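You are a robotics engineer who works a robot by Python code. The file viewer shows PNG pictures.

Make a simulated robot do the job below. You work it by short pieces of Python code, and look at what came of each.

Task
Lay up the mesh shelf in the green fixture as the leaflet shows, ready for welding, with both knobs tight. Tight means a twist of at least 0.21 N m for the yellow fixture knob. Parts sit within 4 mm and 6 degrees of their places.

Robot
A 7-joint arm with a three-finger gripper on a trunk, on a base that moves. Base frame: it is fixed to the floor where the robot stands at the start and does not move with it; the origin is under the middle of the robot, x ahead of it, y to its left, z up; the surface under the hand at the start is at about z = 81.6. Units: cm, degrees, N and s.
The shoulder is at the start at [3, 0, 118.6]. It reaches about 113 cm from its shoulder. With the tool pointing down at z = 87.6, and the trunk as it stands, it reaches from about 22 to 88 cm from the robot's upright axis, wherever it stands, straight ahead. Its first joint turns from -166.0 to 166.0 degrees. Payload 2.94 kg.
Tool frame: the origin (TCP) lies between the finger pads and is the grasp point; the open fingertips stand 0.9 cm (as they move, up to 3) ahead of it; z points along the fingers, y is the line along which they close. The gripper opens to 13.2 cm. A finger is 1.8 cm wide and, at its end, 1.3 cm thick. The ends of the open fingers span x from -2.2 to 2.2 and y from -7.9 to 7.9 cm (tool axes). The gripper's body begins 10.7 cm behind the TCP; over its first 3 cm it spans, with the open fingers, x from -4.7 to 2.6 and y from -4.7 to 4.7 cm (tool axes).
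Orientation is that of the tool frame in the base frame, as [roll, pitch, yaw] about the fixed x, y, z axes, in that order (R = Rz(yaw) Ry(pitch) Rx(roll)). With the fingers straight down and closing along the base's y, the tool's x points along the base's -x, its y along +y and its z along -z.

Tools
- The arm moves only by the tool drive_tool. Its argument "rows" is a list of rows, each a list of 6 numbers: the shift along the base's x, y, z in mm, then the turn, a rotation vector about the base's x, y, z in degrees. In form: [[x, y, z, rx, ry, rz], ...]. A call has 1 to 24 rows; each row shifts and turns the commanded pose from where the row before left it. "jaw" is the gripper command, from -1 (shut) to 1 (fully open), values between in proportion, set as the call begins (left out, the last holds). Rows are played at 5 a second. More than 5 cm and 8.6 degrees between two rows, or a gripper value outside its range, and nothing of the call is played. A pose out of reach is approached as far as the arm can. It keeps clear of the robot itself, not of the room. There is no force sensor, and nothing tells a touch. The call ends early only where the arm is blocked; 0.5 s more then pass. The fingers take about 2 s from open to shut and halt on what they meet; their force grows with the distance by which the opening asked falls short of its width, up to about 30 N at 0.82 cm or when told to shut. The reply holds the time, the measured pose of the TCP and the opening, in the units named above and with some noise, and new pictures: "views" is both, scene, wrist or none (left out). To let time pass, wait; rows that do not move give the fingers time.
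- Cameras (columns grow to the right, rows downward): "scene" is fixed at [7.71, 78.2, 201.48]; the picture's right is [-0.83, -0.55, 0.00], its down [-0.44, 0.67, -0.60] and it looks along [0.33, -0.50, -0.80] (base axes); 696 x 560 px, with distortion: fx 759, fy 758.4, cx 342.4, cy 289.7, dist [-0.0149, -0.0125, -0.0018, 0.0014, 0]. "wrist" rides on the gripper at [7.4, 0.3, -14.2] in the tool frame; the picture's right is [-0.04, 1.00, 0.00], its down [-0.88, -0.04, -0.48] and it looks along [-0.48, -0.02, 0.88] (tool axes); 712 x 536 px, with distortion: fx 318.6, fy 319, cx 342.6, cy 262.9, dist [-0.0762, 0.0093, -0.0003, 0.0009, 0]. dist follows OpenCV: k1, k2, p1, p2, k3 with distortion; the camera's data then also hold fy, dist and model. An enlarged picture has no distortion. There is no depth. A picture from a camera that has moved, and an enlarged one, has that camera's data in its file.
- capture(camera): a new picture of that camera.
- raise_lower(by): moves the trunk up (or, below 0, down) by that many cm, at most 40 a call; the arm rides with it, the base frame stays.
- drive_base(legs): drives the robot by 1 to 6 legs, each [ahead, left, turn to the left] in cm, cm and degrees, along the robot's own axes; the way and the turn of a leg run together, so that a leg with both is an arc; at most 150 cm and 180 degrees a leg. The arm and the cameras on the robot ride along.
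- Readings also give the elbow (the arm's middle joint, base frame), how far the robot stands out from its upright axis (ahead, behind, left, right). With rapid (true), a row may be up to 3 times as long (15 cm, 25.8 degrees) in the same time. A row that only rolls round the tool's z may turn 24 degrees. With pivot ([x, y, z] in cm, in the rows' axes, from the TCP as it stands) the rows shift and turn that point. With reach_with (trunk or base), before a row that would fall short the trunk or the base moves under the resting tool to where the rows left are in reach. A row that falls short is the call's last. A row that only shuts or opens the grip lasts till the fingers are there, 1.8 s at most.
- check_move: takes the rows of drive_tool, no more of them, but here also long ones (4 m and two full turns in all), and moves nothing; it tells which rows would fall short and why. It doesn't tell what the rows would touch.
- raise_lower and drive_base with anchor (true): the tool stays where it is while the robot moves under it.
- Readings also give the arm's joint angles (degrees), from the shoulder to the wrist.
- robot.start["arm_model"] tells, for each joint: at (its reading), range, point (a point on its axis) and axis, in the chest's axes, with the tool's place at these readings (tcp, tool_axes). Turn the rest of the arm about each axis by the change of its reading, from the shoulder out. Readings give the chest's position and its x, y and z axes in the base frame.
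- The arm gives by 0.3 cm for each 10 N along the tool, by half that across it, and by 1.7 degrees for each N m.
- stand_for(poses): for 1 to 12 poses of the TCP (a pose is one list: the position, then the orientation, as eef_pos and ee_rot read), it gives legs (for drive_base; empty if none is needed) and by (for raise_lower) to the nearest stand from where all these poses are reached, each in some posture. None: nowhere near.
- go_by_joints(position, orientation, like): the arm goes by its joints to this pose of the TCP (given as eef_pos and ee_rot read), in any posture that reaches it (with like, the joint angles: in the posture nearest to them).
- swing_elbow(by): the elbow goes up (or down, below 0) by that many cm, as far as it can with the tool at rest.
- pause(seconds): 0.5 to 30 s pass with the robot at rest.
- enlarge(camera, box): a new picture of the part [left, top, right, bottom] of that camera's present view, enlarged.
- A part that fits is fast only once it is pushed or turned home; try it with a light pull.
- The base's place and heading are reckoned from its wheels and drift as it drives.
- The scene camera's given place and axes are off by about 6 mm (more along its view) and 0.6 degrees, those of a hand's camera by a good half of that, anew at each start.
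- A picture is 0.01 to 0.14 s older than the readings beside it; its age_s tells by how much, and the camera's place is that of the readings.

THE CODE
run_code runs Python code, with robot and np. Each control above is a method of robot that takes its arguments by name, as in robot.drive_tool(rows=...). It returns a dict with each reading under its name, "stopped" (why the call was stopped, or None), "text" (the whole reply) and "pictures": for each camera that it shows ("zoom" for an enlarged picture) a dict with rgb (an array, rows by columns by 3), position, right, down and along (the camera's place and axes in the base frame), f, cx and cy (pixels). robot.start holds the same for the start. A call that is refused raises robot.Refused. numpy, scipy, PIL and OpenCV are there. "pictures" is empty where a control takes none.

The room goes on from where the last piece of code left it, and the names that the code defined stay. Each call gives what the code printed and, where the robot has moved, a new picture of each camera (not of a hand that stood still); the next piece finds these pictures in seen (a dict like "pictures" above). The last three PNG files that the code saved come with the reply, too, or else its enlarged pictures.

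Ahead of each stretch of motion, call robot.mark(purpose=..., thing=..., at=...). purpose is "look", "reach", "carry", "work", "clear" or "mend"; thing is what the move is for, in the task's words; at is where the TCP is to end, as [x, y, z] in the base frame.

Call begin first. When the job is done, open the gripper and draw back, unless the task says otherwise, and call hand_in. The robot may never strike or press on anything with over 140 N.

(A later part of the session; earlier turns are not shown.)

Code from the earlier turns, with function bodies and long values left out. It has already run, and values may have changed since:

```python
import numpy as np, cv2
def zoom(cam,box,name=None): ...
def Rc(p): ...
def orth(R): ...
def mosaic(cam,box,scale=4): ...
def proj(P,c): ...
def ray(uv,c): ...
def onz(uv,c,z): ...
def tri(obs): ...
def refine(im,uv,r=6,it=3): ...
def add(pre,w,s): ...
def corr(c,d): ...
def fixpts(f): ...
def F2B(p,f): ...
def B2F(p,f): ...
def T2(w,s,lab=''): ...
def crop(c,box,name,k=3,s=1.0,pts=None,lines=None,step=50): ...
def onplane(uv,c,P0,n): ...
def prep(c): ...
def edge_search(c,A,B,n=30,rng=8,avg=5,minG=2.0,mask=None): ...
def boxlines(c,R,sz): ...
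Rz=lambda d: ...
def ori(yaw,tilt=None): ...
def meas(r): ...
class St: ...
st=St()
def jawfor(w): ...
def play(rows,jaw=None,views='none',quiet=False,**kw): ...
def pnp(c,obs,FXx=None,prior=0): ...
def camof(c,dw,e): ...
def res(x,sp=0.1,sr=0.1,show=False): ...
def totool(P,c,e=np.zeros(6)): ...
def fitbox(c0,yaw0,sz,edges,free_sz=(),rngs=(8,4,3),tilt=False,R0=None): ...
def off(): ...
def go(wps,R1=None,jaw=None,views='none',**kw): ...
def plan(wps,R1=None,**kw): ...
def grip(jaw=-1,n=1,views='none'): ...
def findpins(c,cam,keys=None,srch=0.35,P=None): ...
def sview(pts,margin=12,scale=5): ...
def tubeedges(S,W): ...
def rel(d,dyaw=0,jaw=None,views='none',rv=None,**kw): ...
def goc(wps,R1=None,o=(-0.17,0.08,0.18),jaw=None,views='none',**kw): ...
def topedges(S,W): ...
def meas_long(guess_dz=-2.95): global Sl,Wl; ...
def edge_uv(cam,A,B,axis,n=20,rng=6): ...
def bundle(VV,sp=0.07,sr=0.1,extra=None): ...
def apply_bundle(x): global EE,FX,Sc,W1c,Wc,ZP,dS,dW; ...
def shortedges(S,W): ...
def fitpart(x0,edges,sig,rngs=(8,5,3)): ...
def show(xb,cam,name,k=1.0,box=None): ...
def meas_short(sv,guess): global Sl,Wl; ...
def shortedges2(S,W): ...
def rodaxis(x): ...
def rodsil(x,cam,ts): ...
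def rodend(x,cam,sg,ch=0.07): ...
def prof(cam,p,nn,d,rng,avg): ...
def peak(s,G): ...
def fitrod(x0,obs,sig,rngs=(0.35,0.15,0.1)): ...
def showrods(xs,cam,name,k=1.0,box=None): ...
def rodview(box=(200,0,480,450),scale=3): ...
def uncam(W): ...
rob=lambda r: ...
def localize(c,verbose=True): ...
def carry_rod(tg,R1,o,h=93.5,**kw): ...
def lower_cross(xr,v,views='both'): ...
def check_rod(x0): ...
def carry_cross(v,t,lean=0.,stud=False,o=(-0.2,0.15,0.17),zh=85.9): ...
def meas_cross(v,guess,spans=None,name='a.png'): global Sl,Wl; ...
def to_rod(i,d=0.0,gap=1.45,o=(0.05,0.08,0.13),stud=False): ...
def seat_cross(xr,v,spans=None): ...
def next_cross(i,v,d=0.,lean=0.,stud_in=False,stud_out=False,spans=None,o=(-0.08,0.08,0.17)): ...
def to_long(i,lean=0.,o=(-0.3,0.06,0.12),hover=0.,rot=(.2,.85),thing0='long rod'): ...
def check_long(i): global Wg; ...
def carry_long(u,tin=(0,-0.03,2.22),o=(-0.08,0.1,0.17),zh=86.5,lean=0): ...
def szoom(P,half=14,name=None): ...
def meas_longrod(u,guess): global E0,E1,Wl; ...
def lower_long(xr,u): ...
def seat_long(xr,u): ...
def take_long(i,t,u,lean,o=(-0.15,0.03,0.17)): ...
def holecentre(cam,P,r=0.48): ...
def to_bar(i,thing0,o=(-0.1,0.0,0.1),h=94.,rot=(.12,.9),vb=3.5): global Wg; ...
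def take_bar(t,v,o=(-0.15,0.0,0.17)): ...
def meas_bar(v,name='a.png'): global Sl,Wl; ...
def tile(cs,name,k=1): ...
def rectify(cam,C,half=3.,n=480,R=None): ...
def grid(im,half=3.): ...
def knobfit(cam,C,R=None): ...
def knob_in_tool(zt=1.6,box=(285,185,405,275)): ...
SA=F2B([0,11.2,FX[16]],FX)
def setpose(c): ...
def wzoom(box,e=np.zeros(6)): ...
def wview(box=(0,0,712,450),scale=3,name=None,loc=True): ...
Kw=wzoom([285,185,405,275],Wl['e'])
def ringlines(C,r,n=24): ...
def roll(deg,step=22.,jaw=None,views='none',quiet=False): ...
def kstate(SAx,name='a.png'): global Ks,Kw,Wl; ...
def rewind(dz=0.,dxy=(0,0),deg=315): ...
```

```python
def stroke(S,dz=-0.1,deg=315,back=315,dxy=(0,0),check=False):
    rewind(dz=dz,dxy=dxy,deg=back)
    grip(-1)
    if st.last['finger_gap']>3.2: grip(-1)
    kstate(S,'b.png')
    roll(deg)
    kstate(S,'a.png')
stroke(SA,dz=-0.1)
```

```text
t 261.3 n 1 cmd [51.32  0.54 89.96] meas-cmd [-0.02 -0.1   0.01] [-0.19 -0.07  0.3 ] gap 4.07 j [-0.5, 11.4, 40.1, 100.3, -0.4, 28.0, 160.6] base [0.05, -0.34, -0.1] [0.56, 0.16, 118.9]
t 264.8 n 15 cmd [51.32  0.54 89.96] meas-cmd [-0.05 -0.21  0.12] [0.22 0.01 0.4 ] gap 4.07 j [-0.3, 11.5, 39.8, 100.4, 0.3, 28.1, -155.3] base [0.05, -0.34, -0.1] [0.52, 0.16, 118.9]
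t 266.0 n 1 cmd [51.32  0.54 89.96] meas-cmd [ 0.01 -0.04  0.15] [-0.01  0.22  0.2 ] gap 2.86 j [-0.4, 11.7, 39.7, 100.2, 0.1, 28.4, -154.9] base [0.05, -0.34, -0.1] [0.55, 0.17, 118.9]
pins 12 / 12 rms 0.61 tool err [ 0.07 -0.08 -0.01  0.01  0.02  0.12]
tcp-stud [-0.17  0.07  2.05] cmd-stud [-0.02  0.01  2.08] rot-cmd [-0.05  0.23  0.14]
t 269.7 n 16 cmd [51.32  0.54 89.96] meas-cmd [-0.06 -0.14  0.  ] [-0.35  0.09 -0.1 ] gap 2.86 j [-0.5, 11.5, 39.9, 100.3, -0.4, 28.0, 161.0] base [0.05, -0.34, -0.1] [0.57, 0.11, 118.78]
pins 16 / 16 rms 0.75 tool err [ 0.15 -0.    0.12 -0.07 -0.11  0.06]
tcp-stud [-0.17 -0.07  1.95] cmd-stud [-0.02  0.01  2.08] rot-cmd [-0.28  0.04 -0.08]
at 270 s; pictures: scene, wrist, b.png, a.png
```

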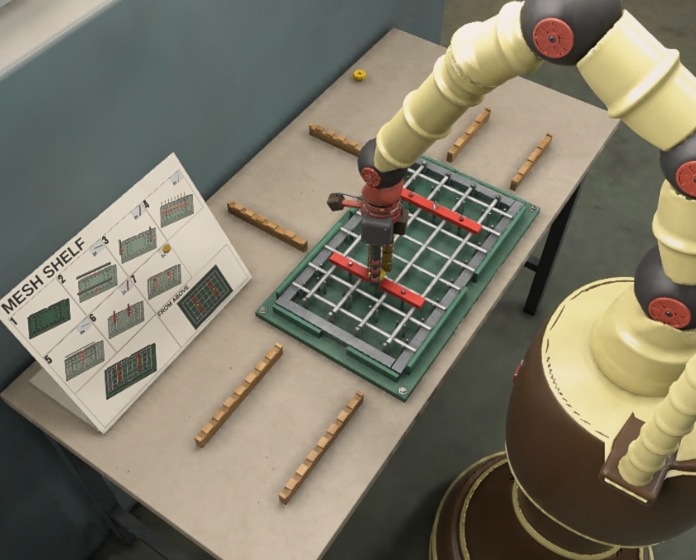

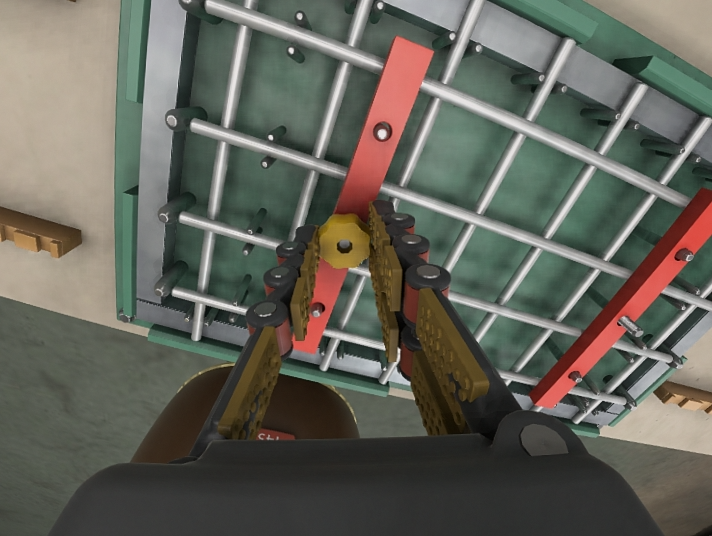

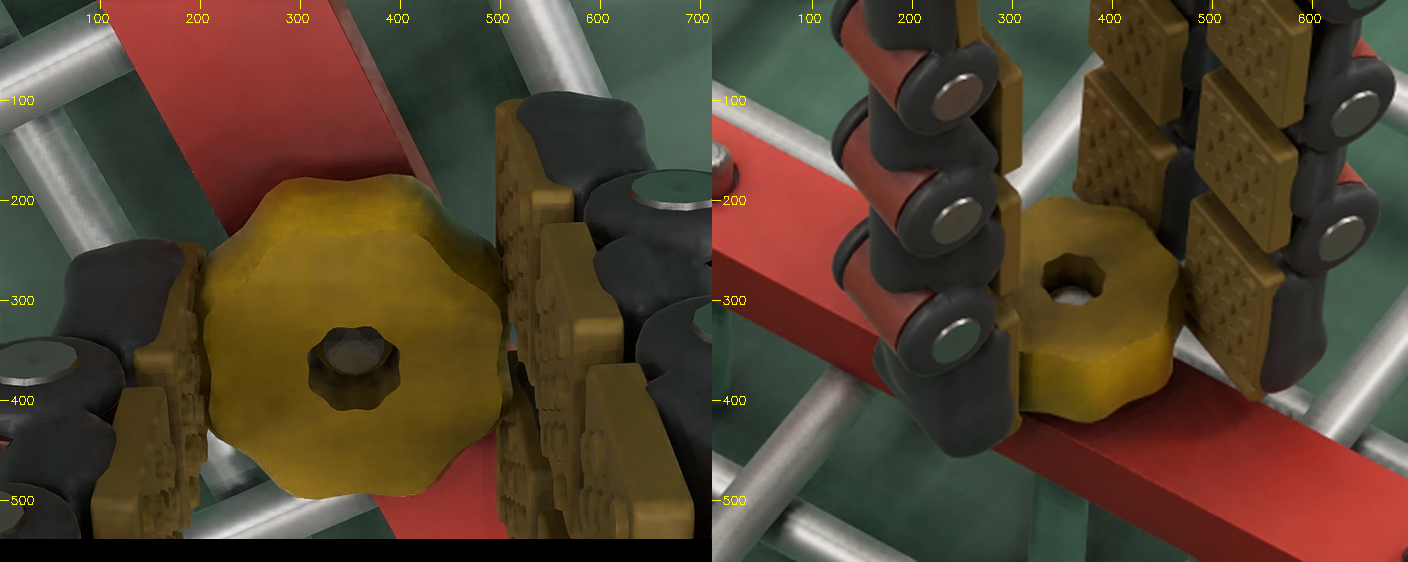

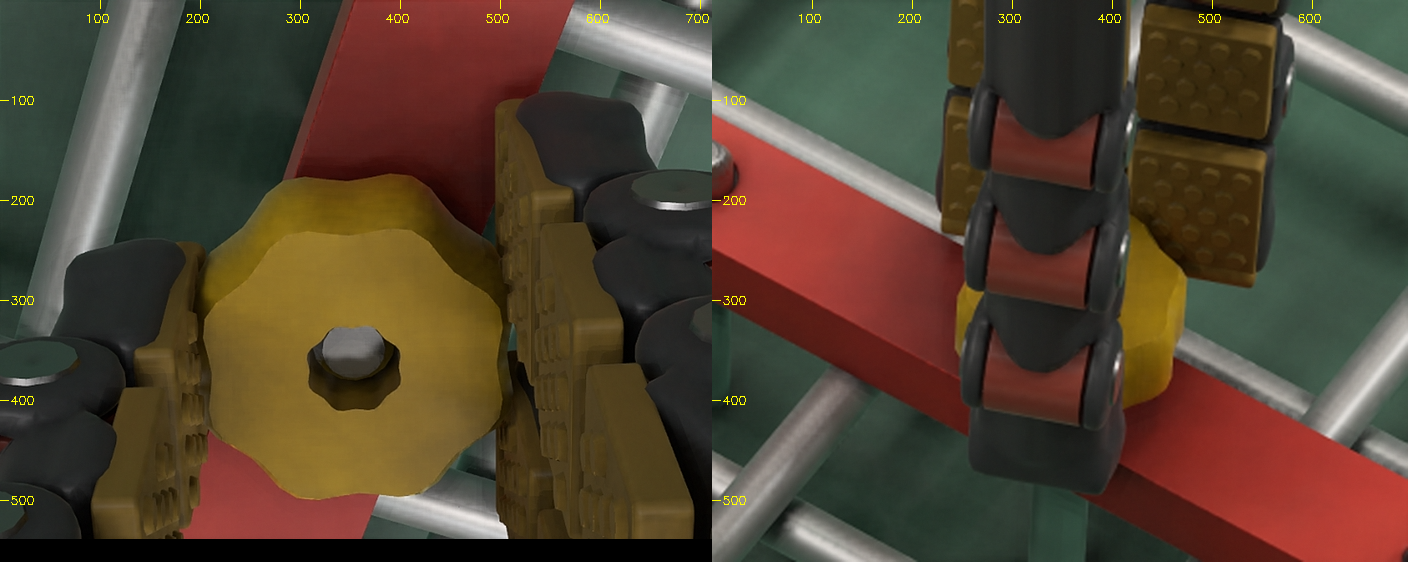

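```python
stroke(SA,dz=-0.12,deg=135)
```

```text
t 270.4 n 1 cmd [51.32  0.54 89.84] meas-cmd [-0.05 -0.    0.06] [-0.35  0.08  0.3 ] gap 4.08 j [-0.6, 11.7, 40.0, 100.2, -0.5, 28.0, 160.8] base [0.05, -0.34, -0.1] [0.57, 0.19, 118.79]
t 274.0 n 15 cmd [51.32  0.54 89.84] meas-cmd [-0.01  0.01  0.05] [-0.23  0.22  0.4 ] gap 4.08 j [-0.6, 11.9, 39.8, 100.1, -0.4, 28.1, -154.4] base [0.05, -0.34, -0.1] [0.54, 0.18, 118.79]
t 275.2 n 1 cmd [51.32  0.54 89.84] meas-cmd [ 0.14 -0.14  0.05] [-0.23  0.22  0.4 ] gap 2.84 j [-0.5, 11.9, 39.8, 100.1, -0.3, 28.2, -154.5] base [0.05, -0.34, -0.1] [0.55, 0.2, 118.81]
pins 10 / 10 rms 0.4 tool err [ 0.15  0.01 -0.05 -0.01 -0.01  0.07]
tcp-stud [-0.11  0.04  1.85] cmd-stud [-0.02  0.01  1.96] rot-cmd [-0.26  0.23  0.25]
t 277.3 n 8 cmd [51.32  0.54 89.84] meas-cmd [ 0.13 -0.14  0.  ] [ 0.22 -0.03  0.  ] gap 2.84 j [-0.2, 12.7, 38.3, 101.3, 0.6, 27.5, -20.2] base [0.05, -0.34, -0.1] [0.57, 0.17, 118.82]
pins 9 / 10 rms 0.33 tool err [ 0.03  0.08 -0.01  0.01  0.01  0.06]
tcp-stud [0.09 0.03 1.81] cmd-stud [-0.02  0.01  1.96] rot-cmd [ 0.31  0.05 -0.14]
at 277 s; pictures: scene, wrist, b.png, a.png
```

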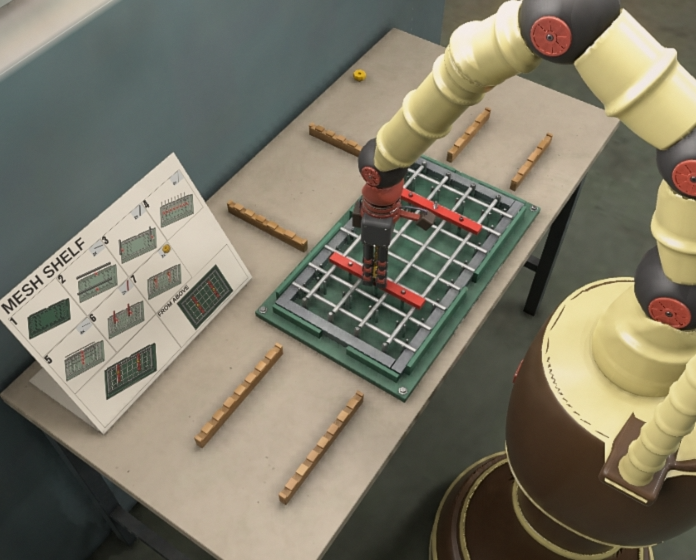

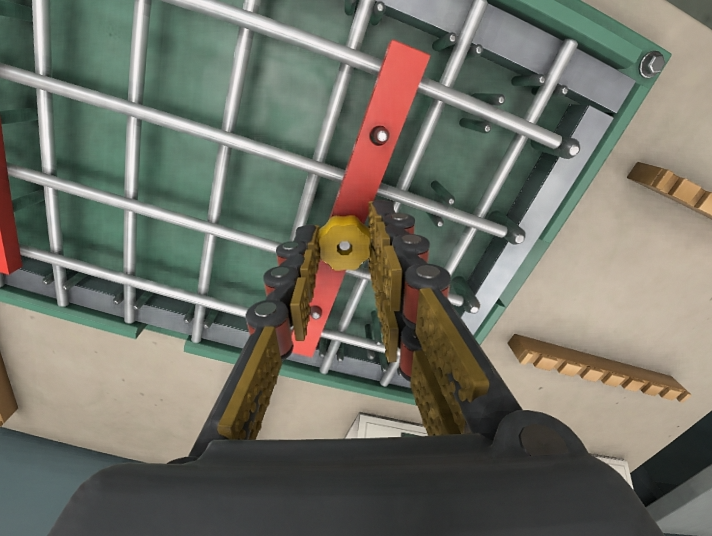

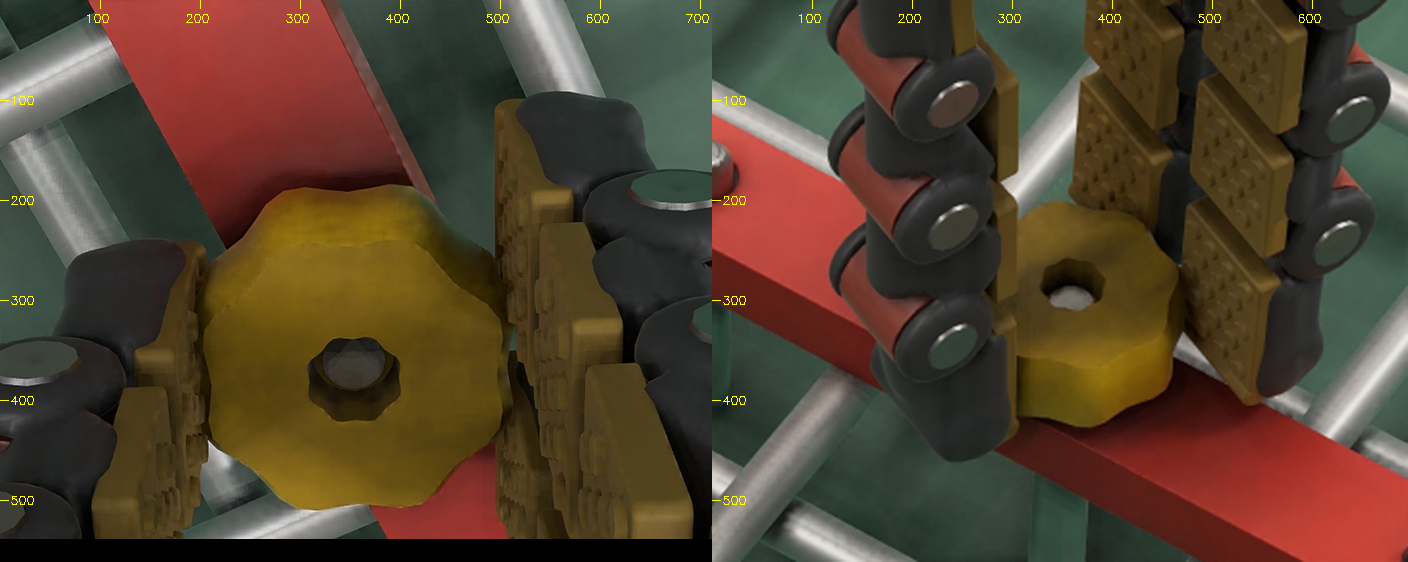

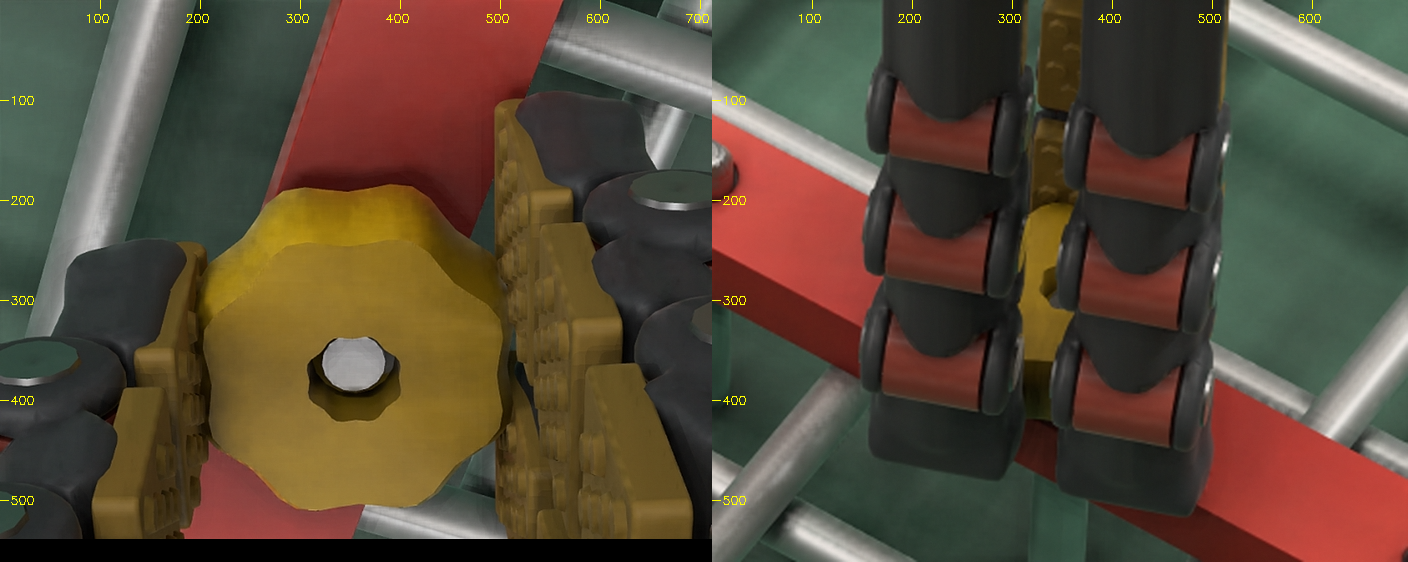

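```python
roll(90); kstate(SA)
```

```text
t 278.9 n 6 cmd [51.32  0.54 89.84] meas-cmd [ 0.02 -0.04 -0.14] [ 0.1  -0.28 -0.1 ] gap 2.84 j [-0.3, 12.5, 38.4, 101.5, 0.3, 27.1, 70.2] base [0.05, -0.34, -0.1] [0.59, 0.17, 118.81]
pins 15 / 15 rms 0.9 tool err [ 0.18  0.14 -0.12  0.01 -0.02  0.07]
tcp-stud [ 0.01 -0.12  1.74] cmd-stud [-0.02  0.01  1.96] rot-cmd [ 0.1  -0.41 -0.06]
at 279 s; pictures: scene, wrist, a.png
```

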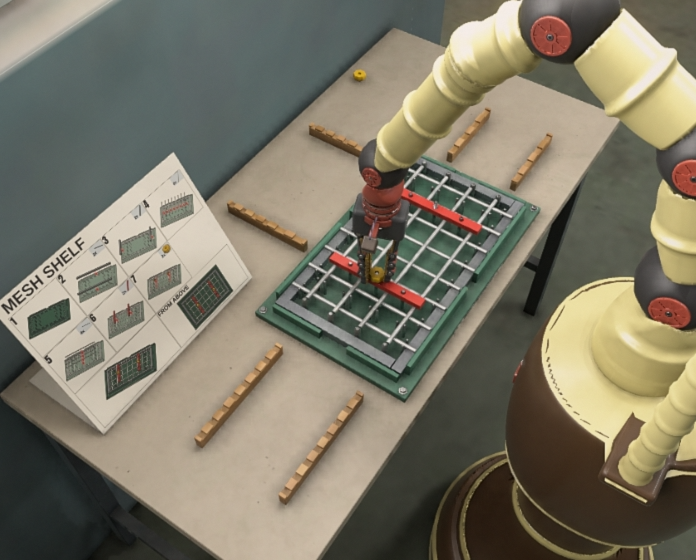

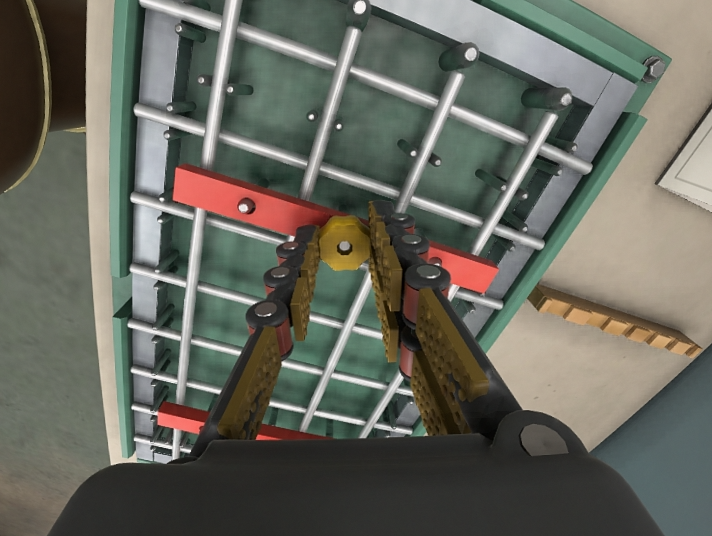

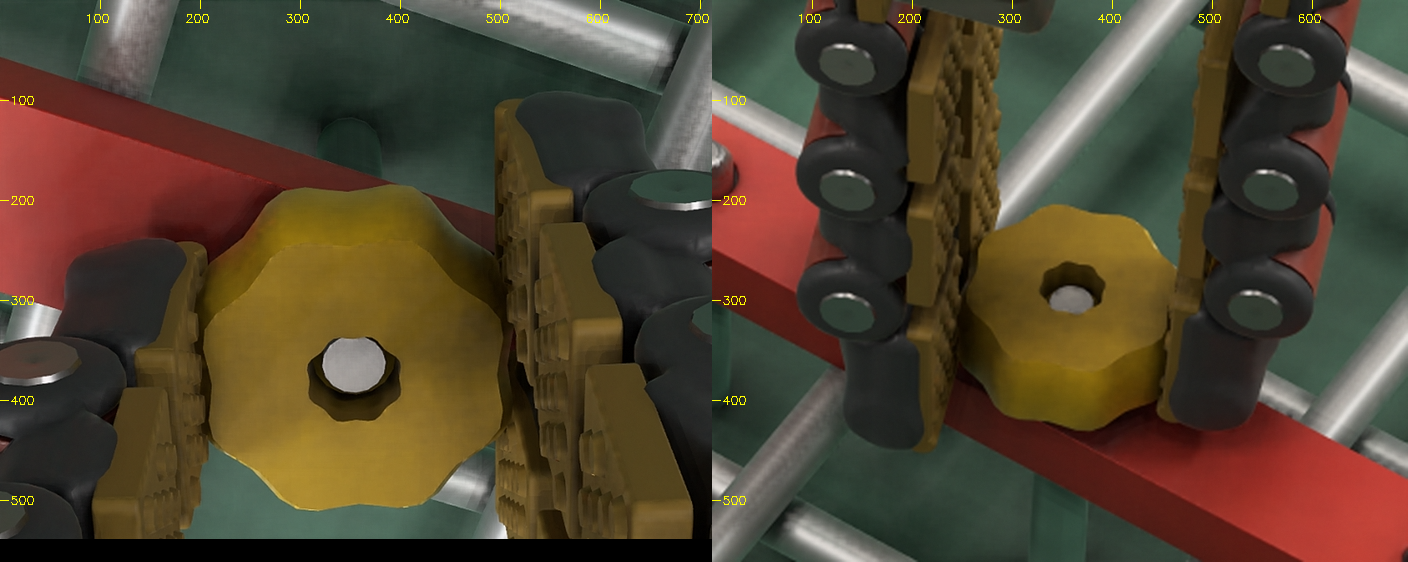

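```python
roll(90); kstate(SA)
```

```text
t 280.5 n 6 cmd [51.32  0.54 89.84] meas-cmd [ 0.02 -0.04 -0.17] [-0.28 -0.1  -0.2 ] gap 2.84 j [-0.5, 12.4, 38.7, 101.2, -0.4, 27.2, 161.0] base [0.05, -0.34, -0.1] [0.54, 0.14, 118.79]
pins 16 / 16 rms 0.63 tool err [ 0.16 -0.06  0.07 -0.09 -0.06  0.06]
tcp-stud [-0.11 -0.05  1.77] cmd-stud [-0.02  0.01  1.96] rot-cmd [-0.25 -0.21 -0.18]
at 281 s; pictures: scene, wrist, a.png
```

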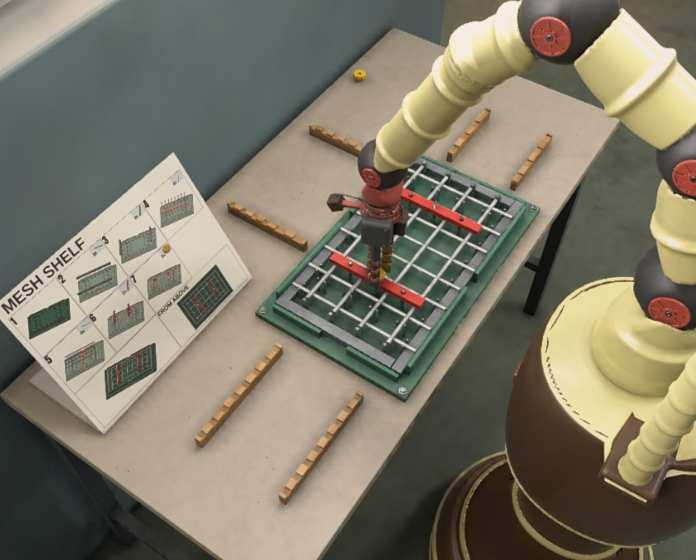

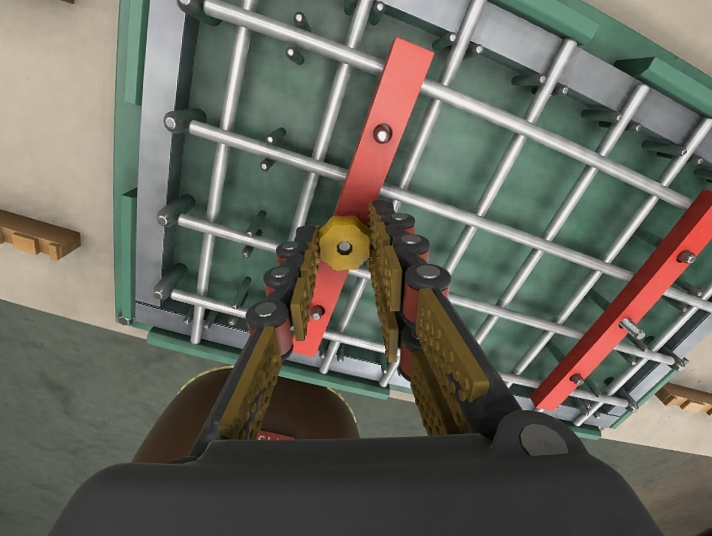

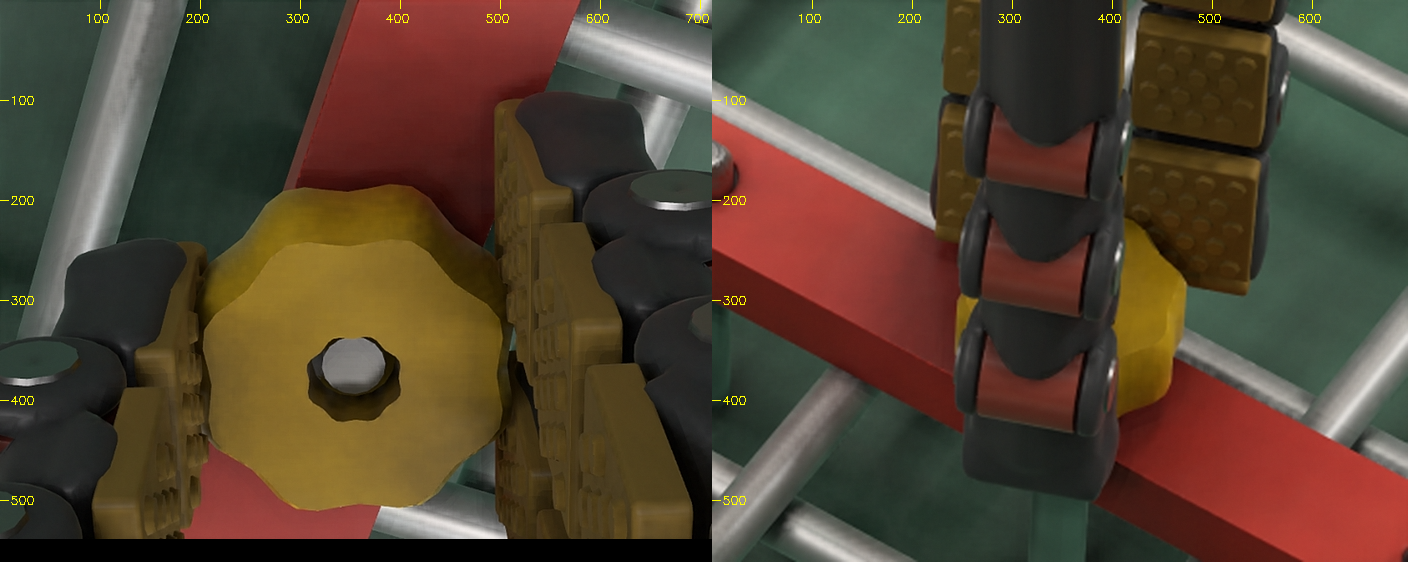

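```python
stroke(SA,dz=-0.06,deg=90)
```

```text
t 281.5 n 1 cmd [51.32  0.54 89.78] meas-cmd [ 0.02 -0.18  0.05] [-0.32 -0.01  0.2 ] gap 4.08 j [-0.5, 12.5, 38.6, 101.1, -0.5, 27.4, 160.7] base [0.04, -0.34, -0.1] [0.41, 0.12, 118.77]
t 285.0 n 15 cmd [51.32  0.54 89.78] meas-cmd [ 0.04 -0.2   0.09] [-0.05  0.13  0.  ] gap 4.08 j [-0.4, 12.5, 38.8, 100.8, -0.2, 27.9, -154.4] base [0.05, -0.34, -0.1] [0.4, 0.11, 118.77]
t 286.0 n 1 cmd [51.32  0.54 89.78] meas-cmd [ 0.01 -0.05  0.09] [-0.05  0.13  0.  ] gap 2.87 j [-0.4, 12.4, 38.8, 100.9, 0.0, 27.8, -154.6] base [0.05, -0.34, -0.1] [0.6, 0.21, 118.85]
pins 8 / 8 rms 0.44 tool err [ 0.06 -0.12 -0.03 -0.03  0.01  0.03]
tcp-stud [-0.2   0.07  1.84] cmd-stud [-0.02  0.01  1.9 ] rot-cmd [-0.08  0.16  0.02]
t 287.6 n 6 cmd [51.32  0.54 89.78] meas-cmd [ 0.05 -0.12  0.09] [0.22 0.01 0.1 ] gap 2.87 j [-0.2, 12.4, 38.9, 100.8, 0.7, 27.7, -65.5] base [0.05, -0.34, -0.1] [0.62, 0.26, 118.86]
pins 4 / 5 rms 0.36 tool err [ 0.03  0.07  0.05 -0.   -0.01  0.02]
tcp-stud [0.07 0.18 1.8 ] cmd-stud [-0.02  0.01  1.9 ] rot-cmd [0.16 0.24 0.08]
at 288 s; pictures: scene, wrist, b.png, a.png
```

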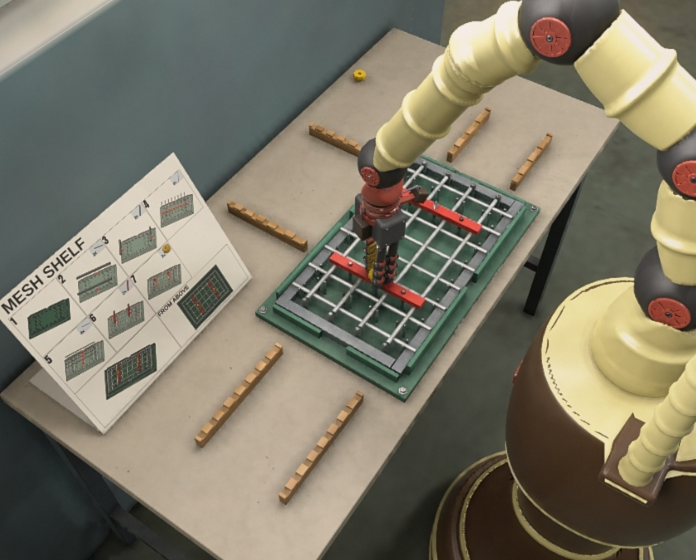

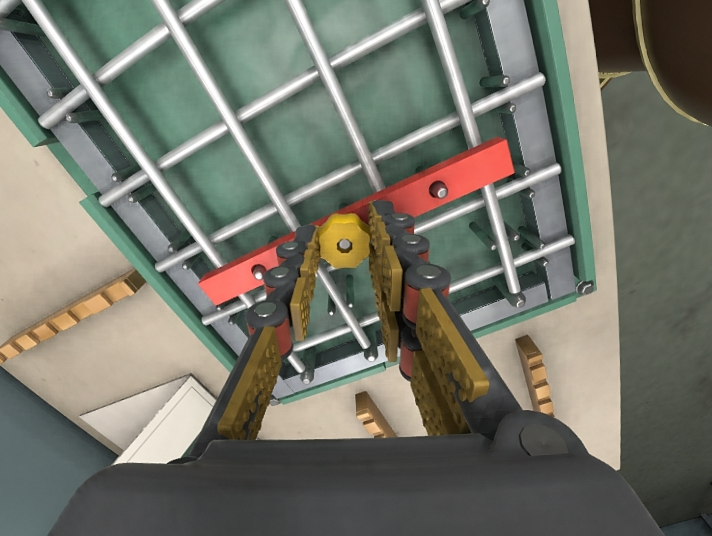

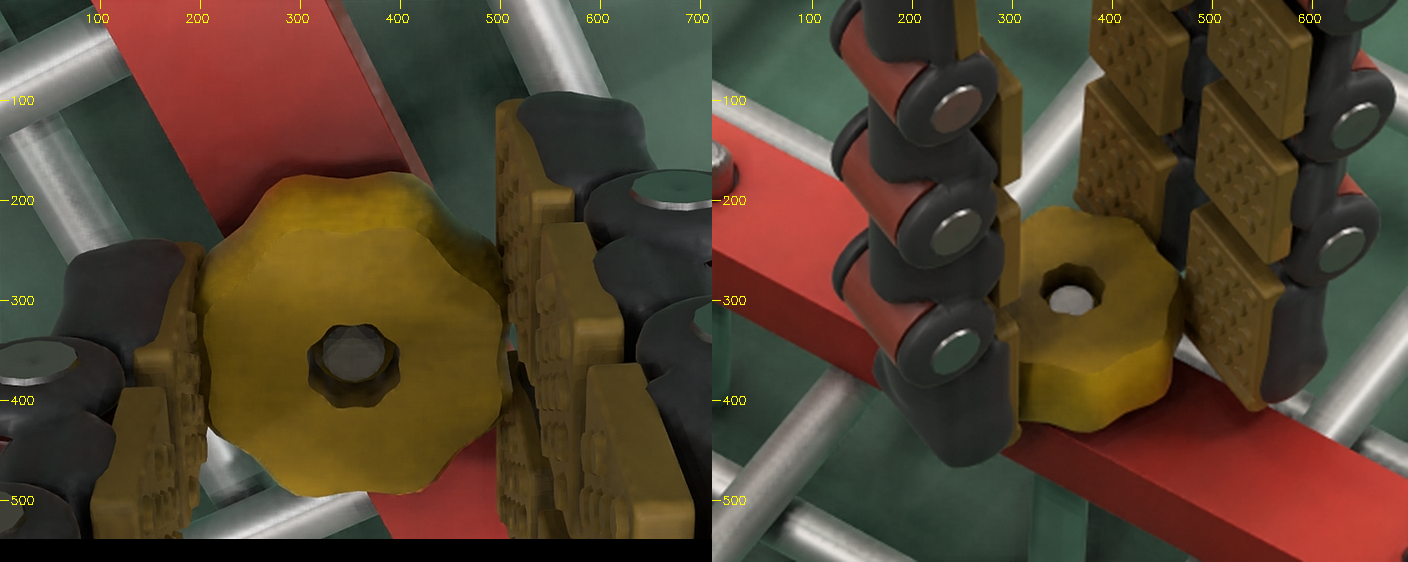

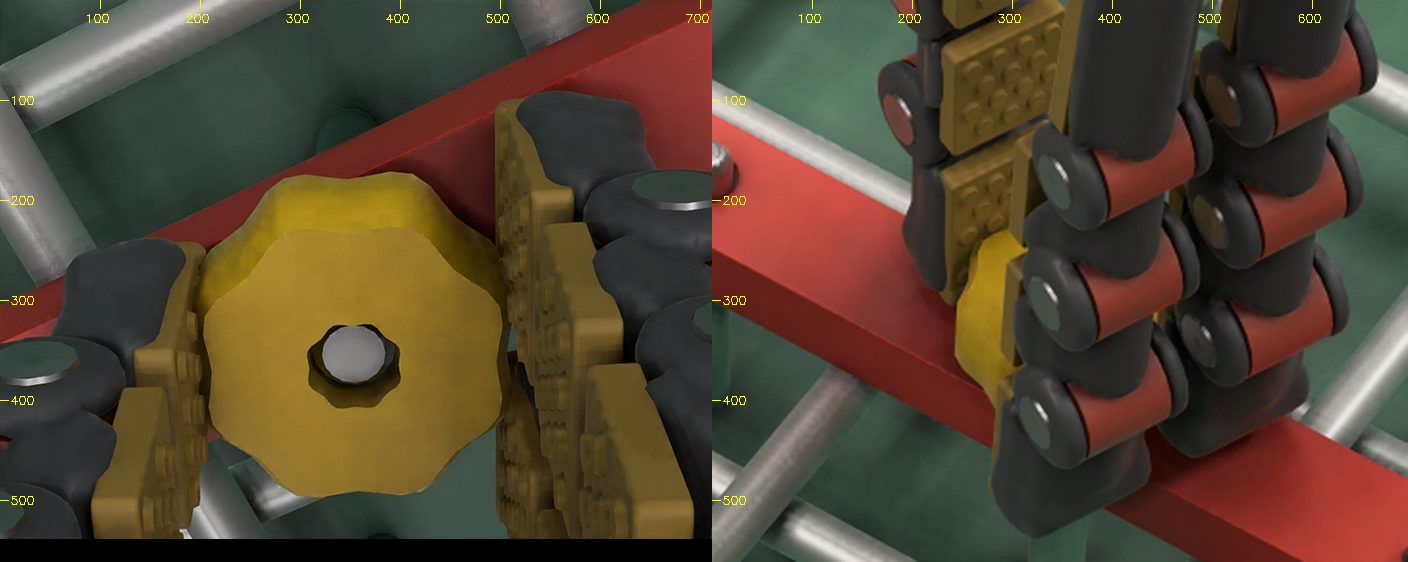

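```python
import cv2
def ymask(c):
    h=cv2.cvtColor(np.ascontiguousarray(c['rgb']),cv2.COLOR_RGB2HSV)
    m=((h[...,0]>15)&(h[...,0]<32)&(h[...,1]>170)&(h[...,2]>45)).astype(np.uint8)
    m[:,:225]=0; m[:,485:]=0
    return cv2.morphologyEx(m,cv2.MORPH_OPEN,np.ones((5,5),np.uint8))
def lowedge(c):
    m=ymask(c); xs=np.arange(250,461,5)
    return np.array([np.nonzero(m[:,x])[0].max() if m[:,x].any() else -1 for x in xs])
def lag():
    p,R=meas(st.last); return (R*st.R.inv()).as_rotvec(degrees=True)[2]
def turn_till(S,total,step):
    e0=lowedge(Kw); done=0
    while done<total-1:
        s=min(step,total-done); roll(s); done+=s
        kstate(S); e=lowedge(Kw); d=np.abs(e-e0)
        print('turned',done,'lag',round(lag(),2),'edge change',d.mean().round(2),d.max())
        if lag()>0.55 or d.mean()>1.6: return done
    return done
print(lowedge(Kw))
turn_till(SA,225,75)
```

```text
[441 448 448 456 456 469 470 482 487 489 493 493 493 494 494 493 493 492 491 490 490 489 488 489 489 489 490 487 488 483 485 482 479 474 468 442 436 429 435 437 441 447
 446]
t 289.1 n 5 cmd [51.32  0.54 89.78] meas-cmd [ 0.02 -0.14  0.  ] [ 0.28 -0.15  0.4 ] gap 2.88 j [-0.1, 13.0, 37.6, 101.9, 0.8, 27.0, 8.9] base [0.05, -0.34, -0.1] [0.59, 0.09, 118.82]
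pins 11 / 12 rms 0.52 tool err [ 0.12  0.16 -0.1  -0.03 -0.04  0.01]
tcp-stud [ 0.19 -0.05  1.77] cmd-stud [-0.02  0.01  1.9 ] rot-cmd [ 0.43 -0.25  0.46]
turned 75 lag 0.4 edge change 13.28 87
at 289 s; pictures: scene, wrist, a.png
```

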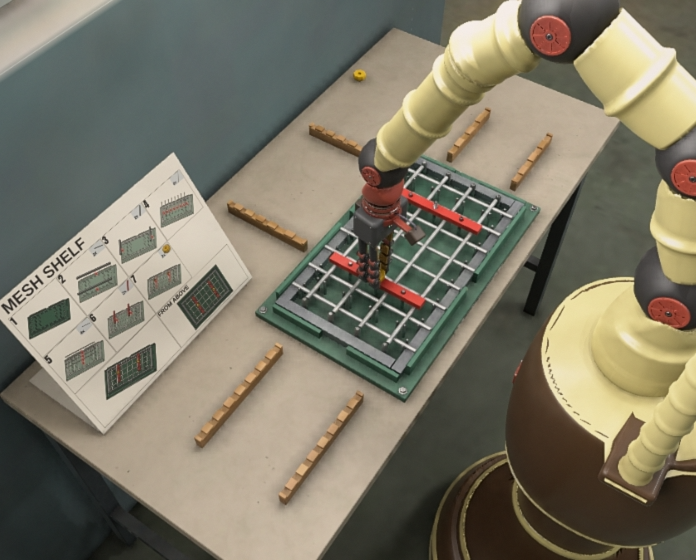

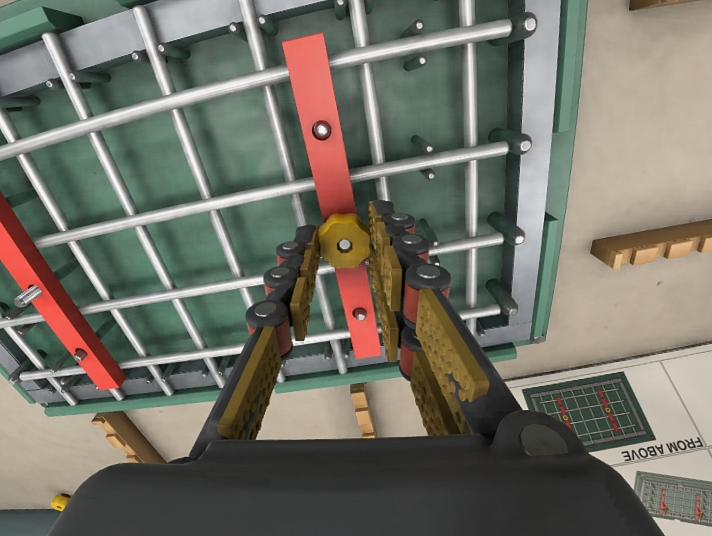

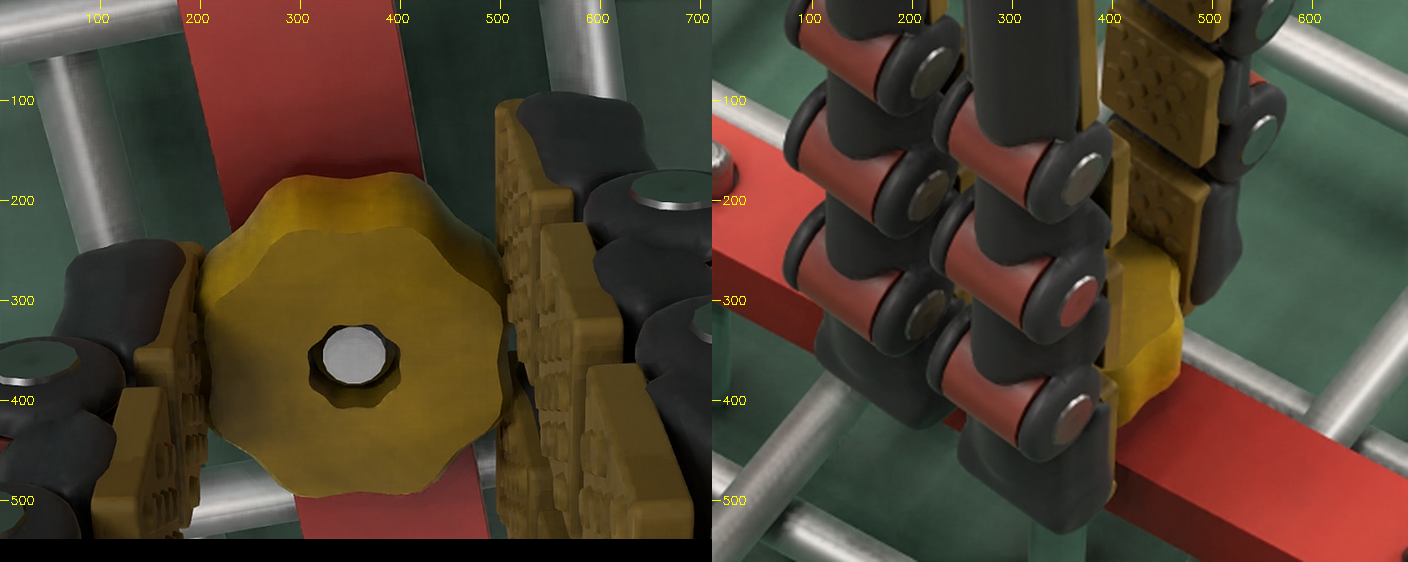

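```python
roll(50); kstate(SA)
```

```text
t 290.3 n 4 cmd [51.32  0.54 89.78] meas-cmd [-0.02 -0.19 -0.02] [-0.06 -0.5   0.6 ] gap 2.88 j [-0.4, 12.9, 37.8, 101.9, 0.1, 26.8, 59.7] base [0.05, -0.34, -0.1] [0.57, 0.18, 118.82]
pins 14 / 16 rms 0.98 tool err [ 0.15  0.17  0.04  0.02 -0.04  0.06]
tcp-stud [ 0.08 -0.18  1.73] cmd-stud [-0.02  0.01  1.9 ] rot-cmd [ 0.04 -0.38  0.67]
at 290 s; pictures: scene, wrist, a.png
```

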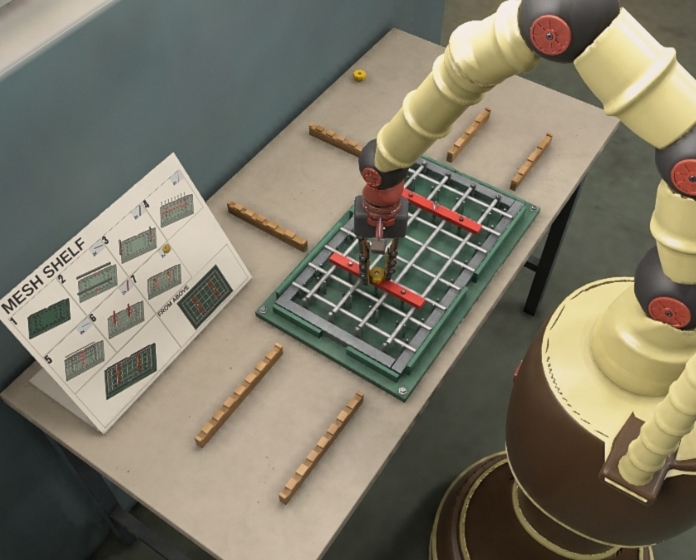

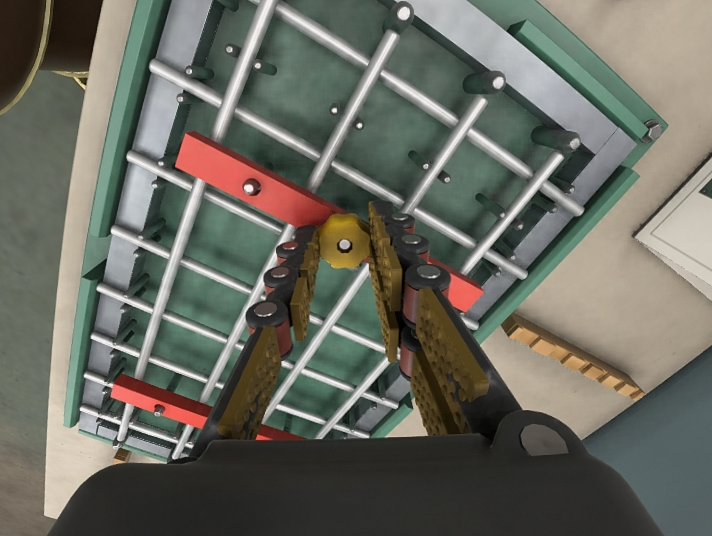

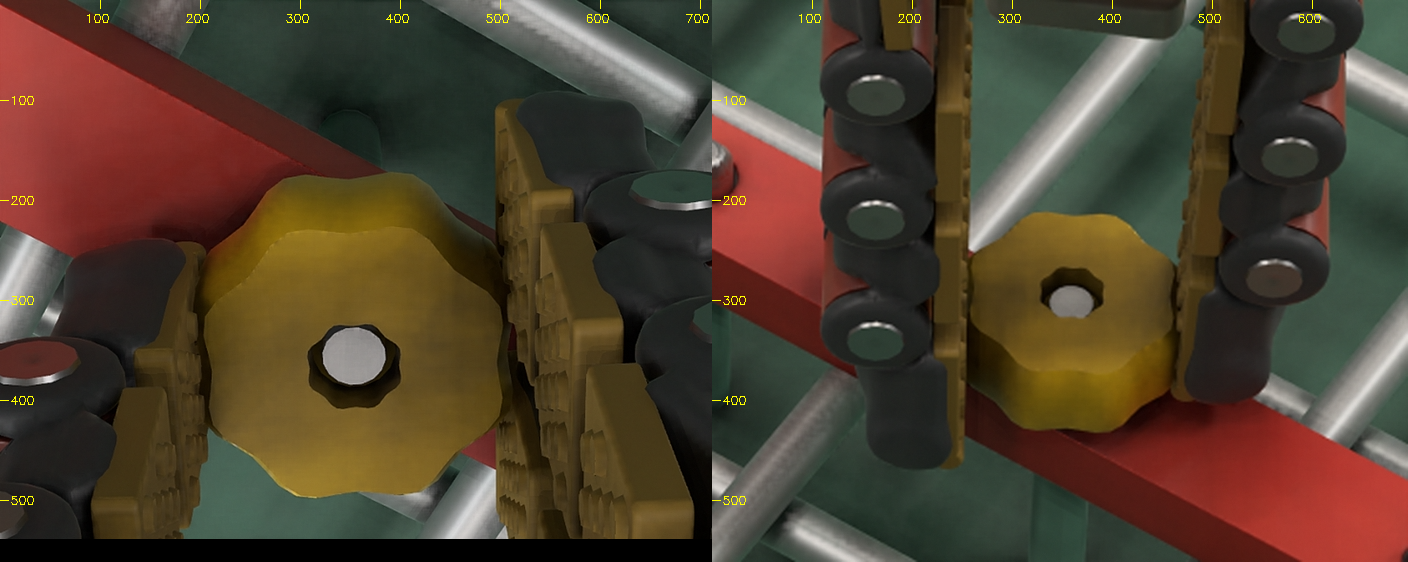

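```python
roll(30); kstate(SA)
```

```text
t 291.3 n 3 cmd [51.32  0.54 89.78] meas-cmd [-0.   -0.14  0.04] [-0.1 -0.4  0.5] gap 2.88 j [-0.5, 12.9, 37.9, 101.8, -0.4, 26.8, 90.4] base [0.05, -0.34, -0.1] [0.54, 0.15, 118.82]
pins 13 / 13 rms 0.85 tool err [ 0.24  0.14 -0.01  0.02 -0.    0.1 ]
tcp-stud [-0.02 -0.2   1.73] cmd-stud [-0.02  0.01  1.9 ] rot-cmd [-0.2  -0.37  0.54]
at 291 s; pictures: scene, wrist, a.png
```

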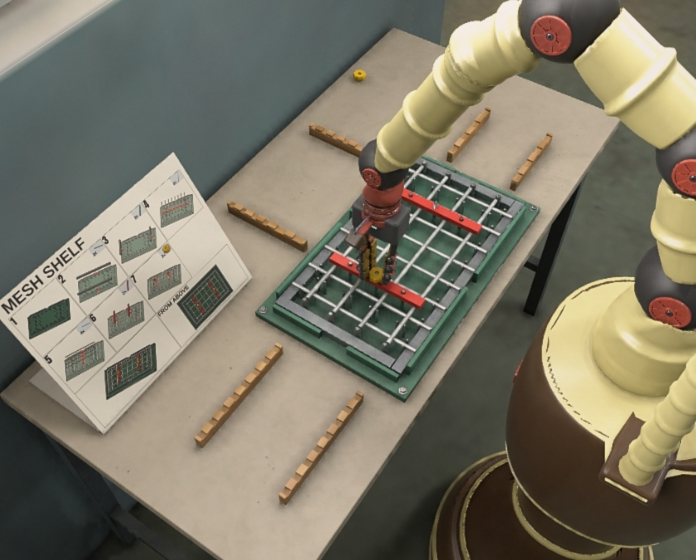

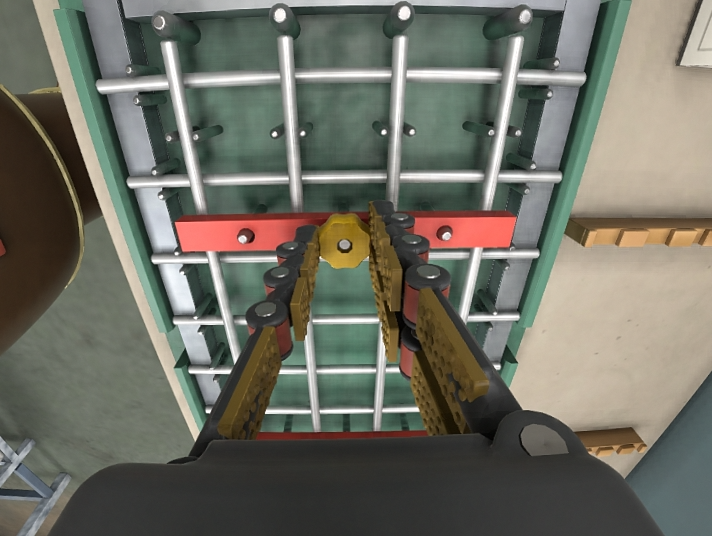

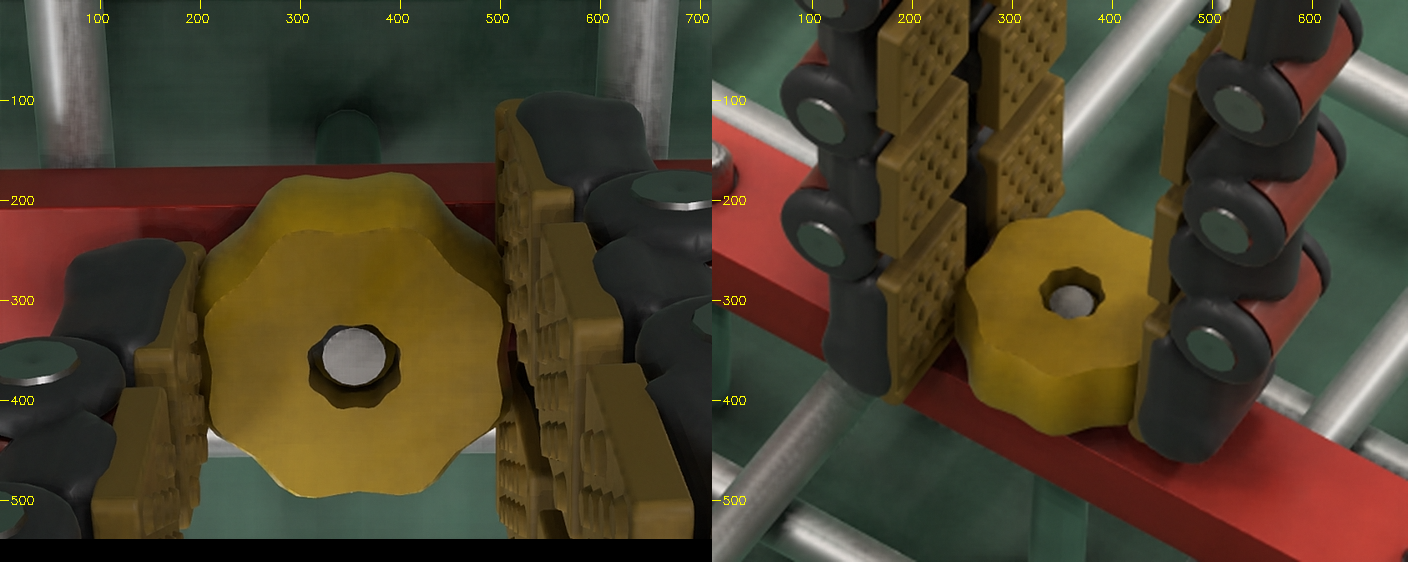

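```python
roll(70); kstate(SA)
```

```text
t 292.7 n 5 cmd [51.32  0.54 89.78] meas-cmd [-0.13 -0.01 -0.06] [-0.26  0.12  0.1 ] gap 2.93 j [-0.5, 13.0, 37.9, 101.4, -0.2, 27.5, 160.7] base [0.05, -0.34, -0.1] [0.52, 0.21, 118.82]
pins 14 / 15 rms 0.41 tool err [ 0.12 -0.02  0.04 -0.03 -0.05  0.1 ]
tcp-stud [-0.17 -0.03  1.76] cmd-stud [-0.02  0.01  1.9 ] rot-cmd [-0.29  0.    0.07]
at 293 s; pictures: scene, wrist, a.png
```

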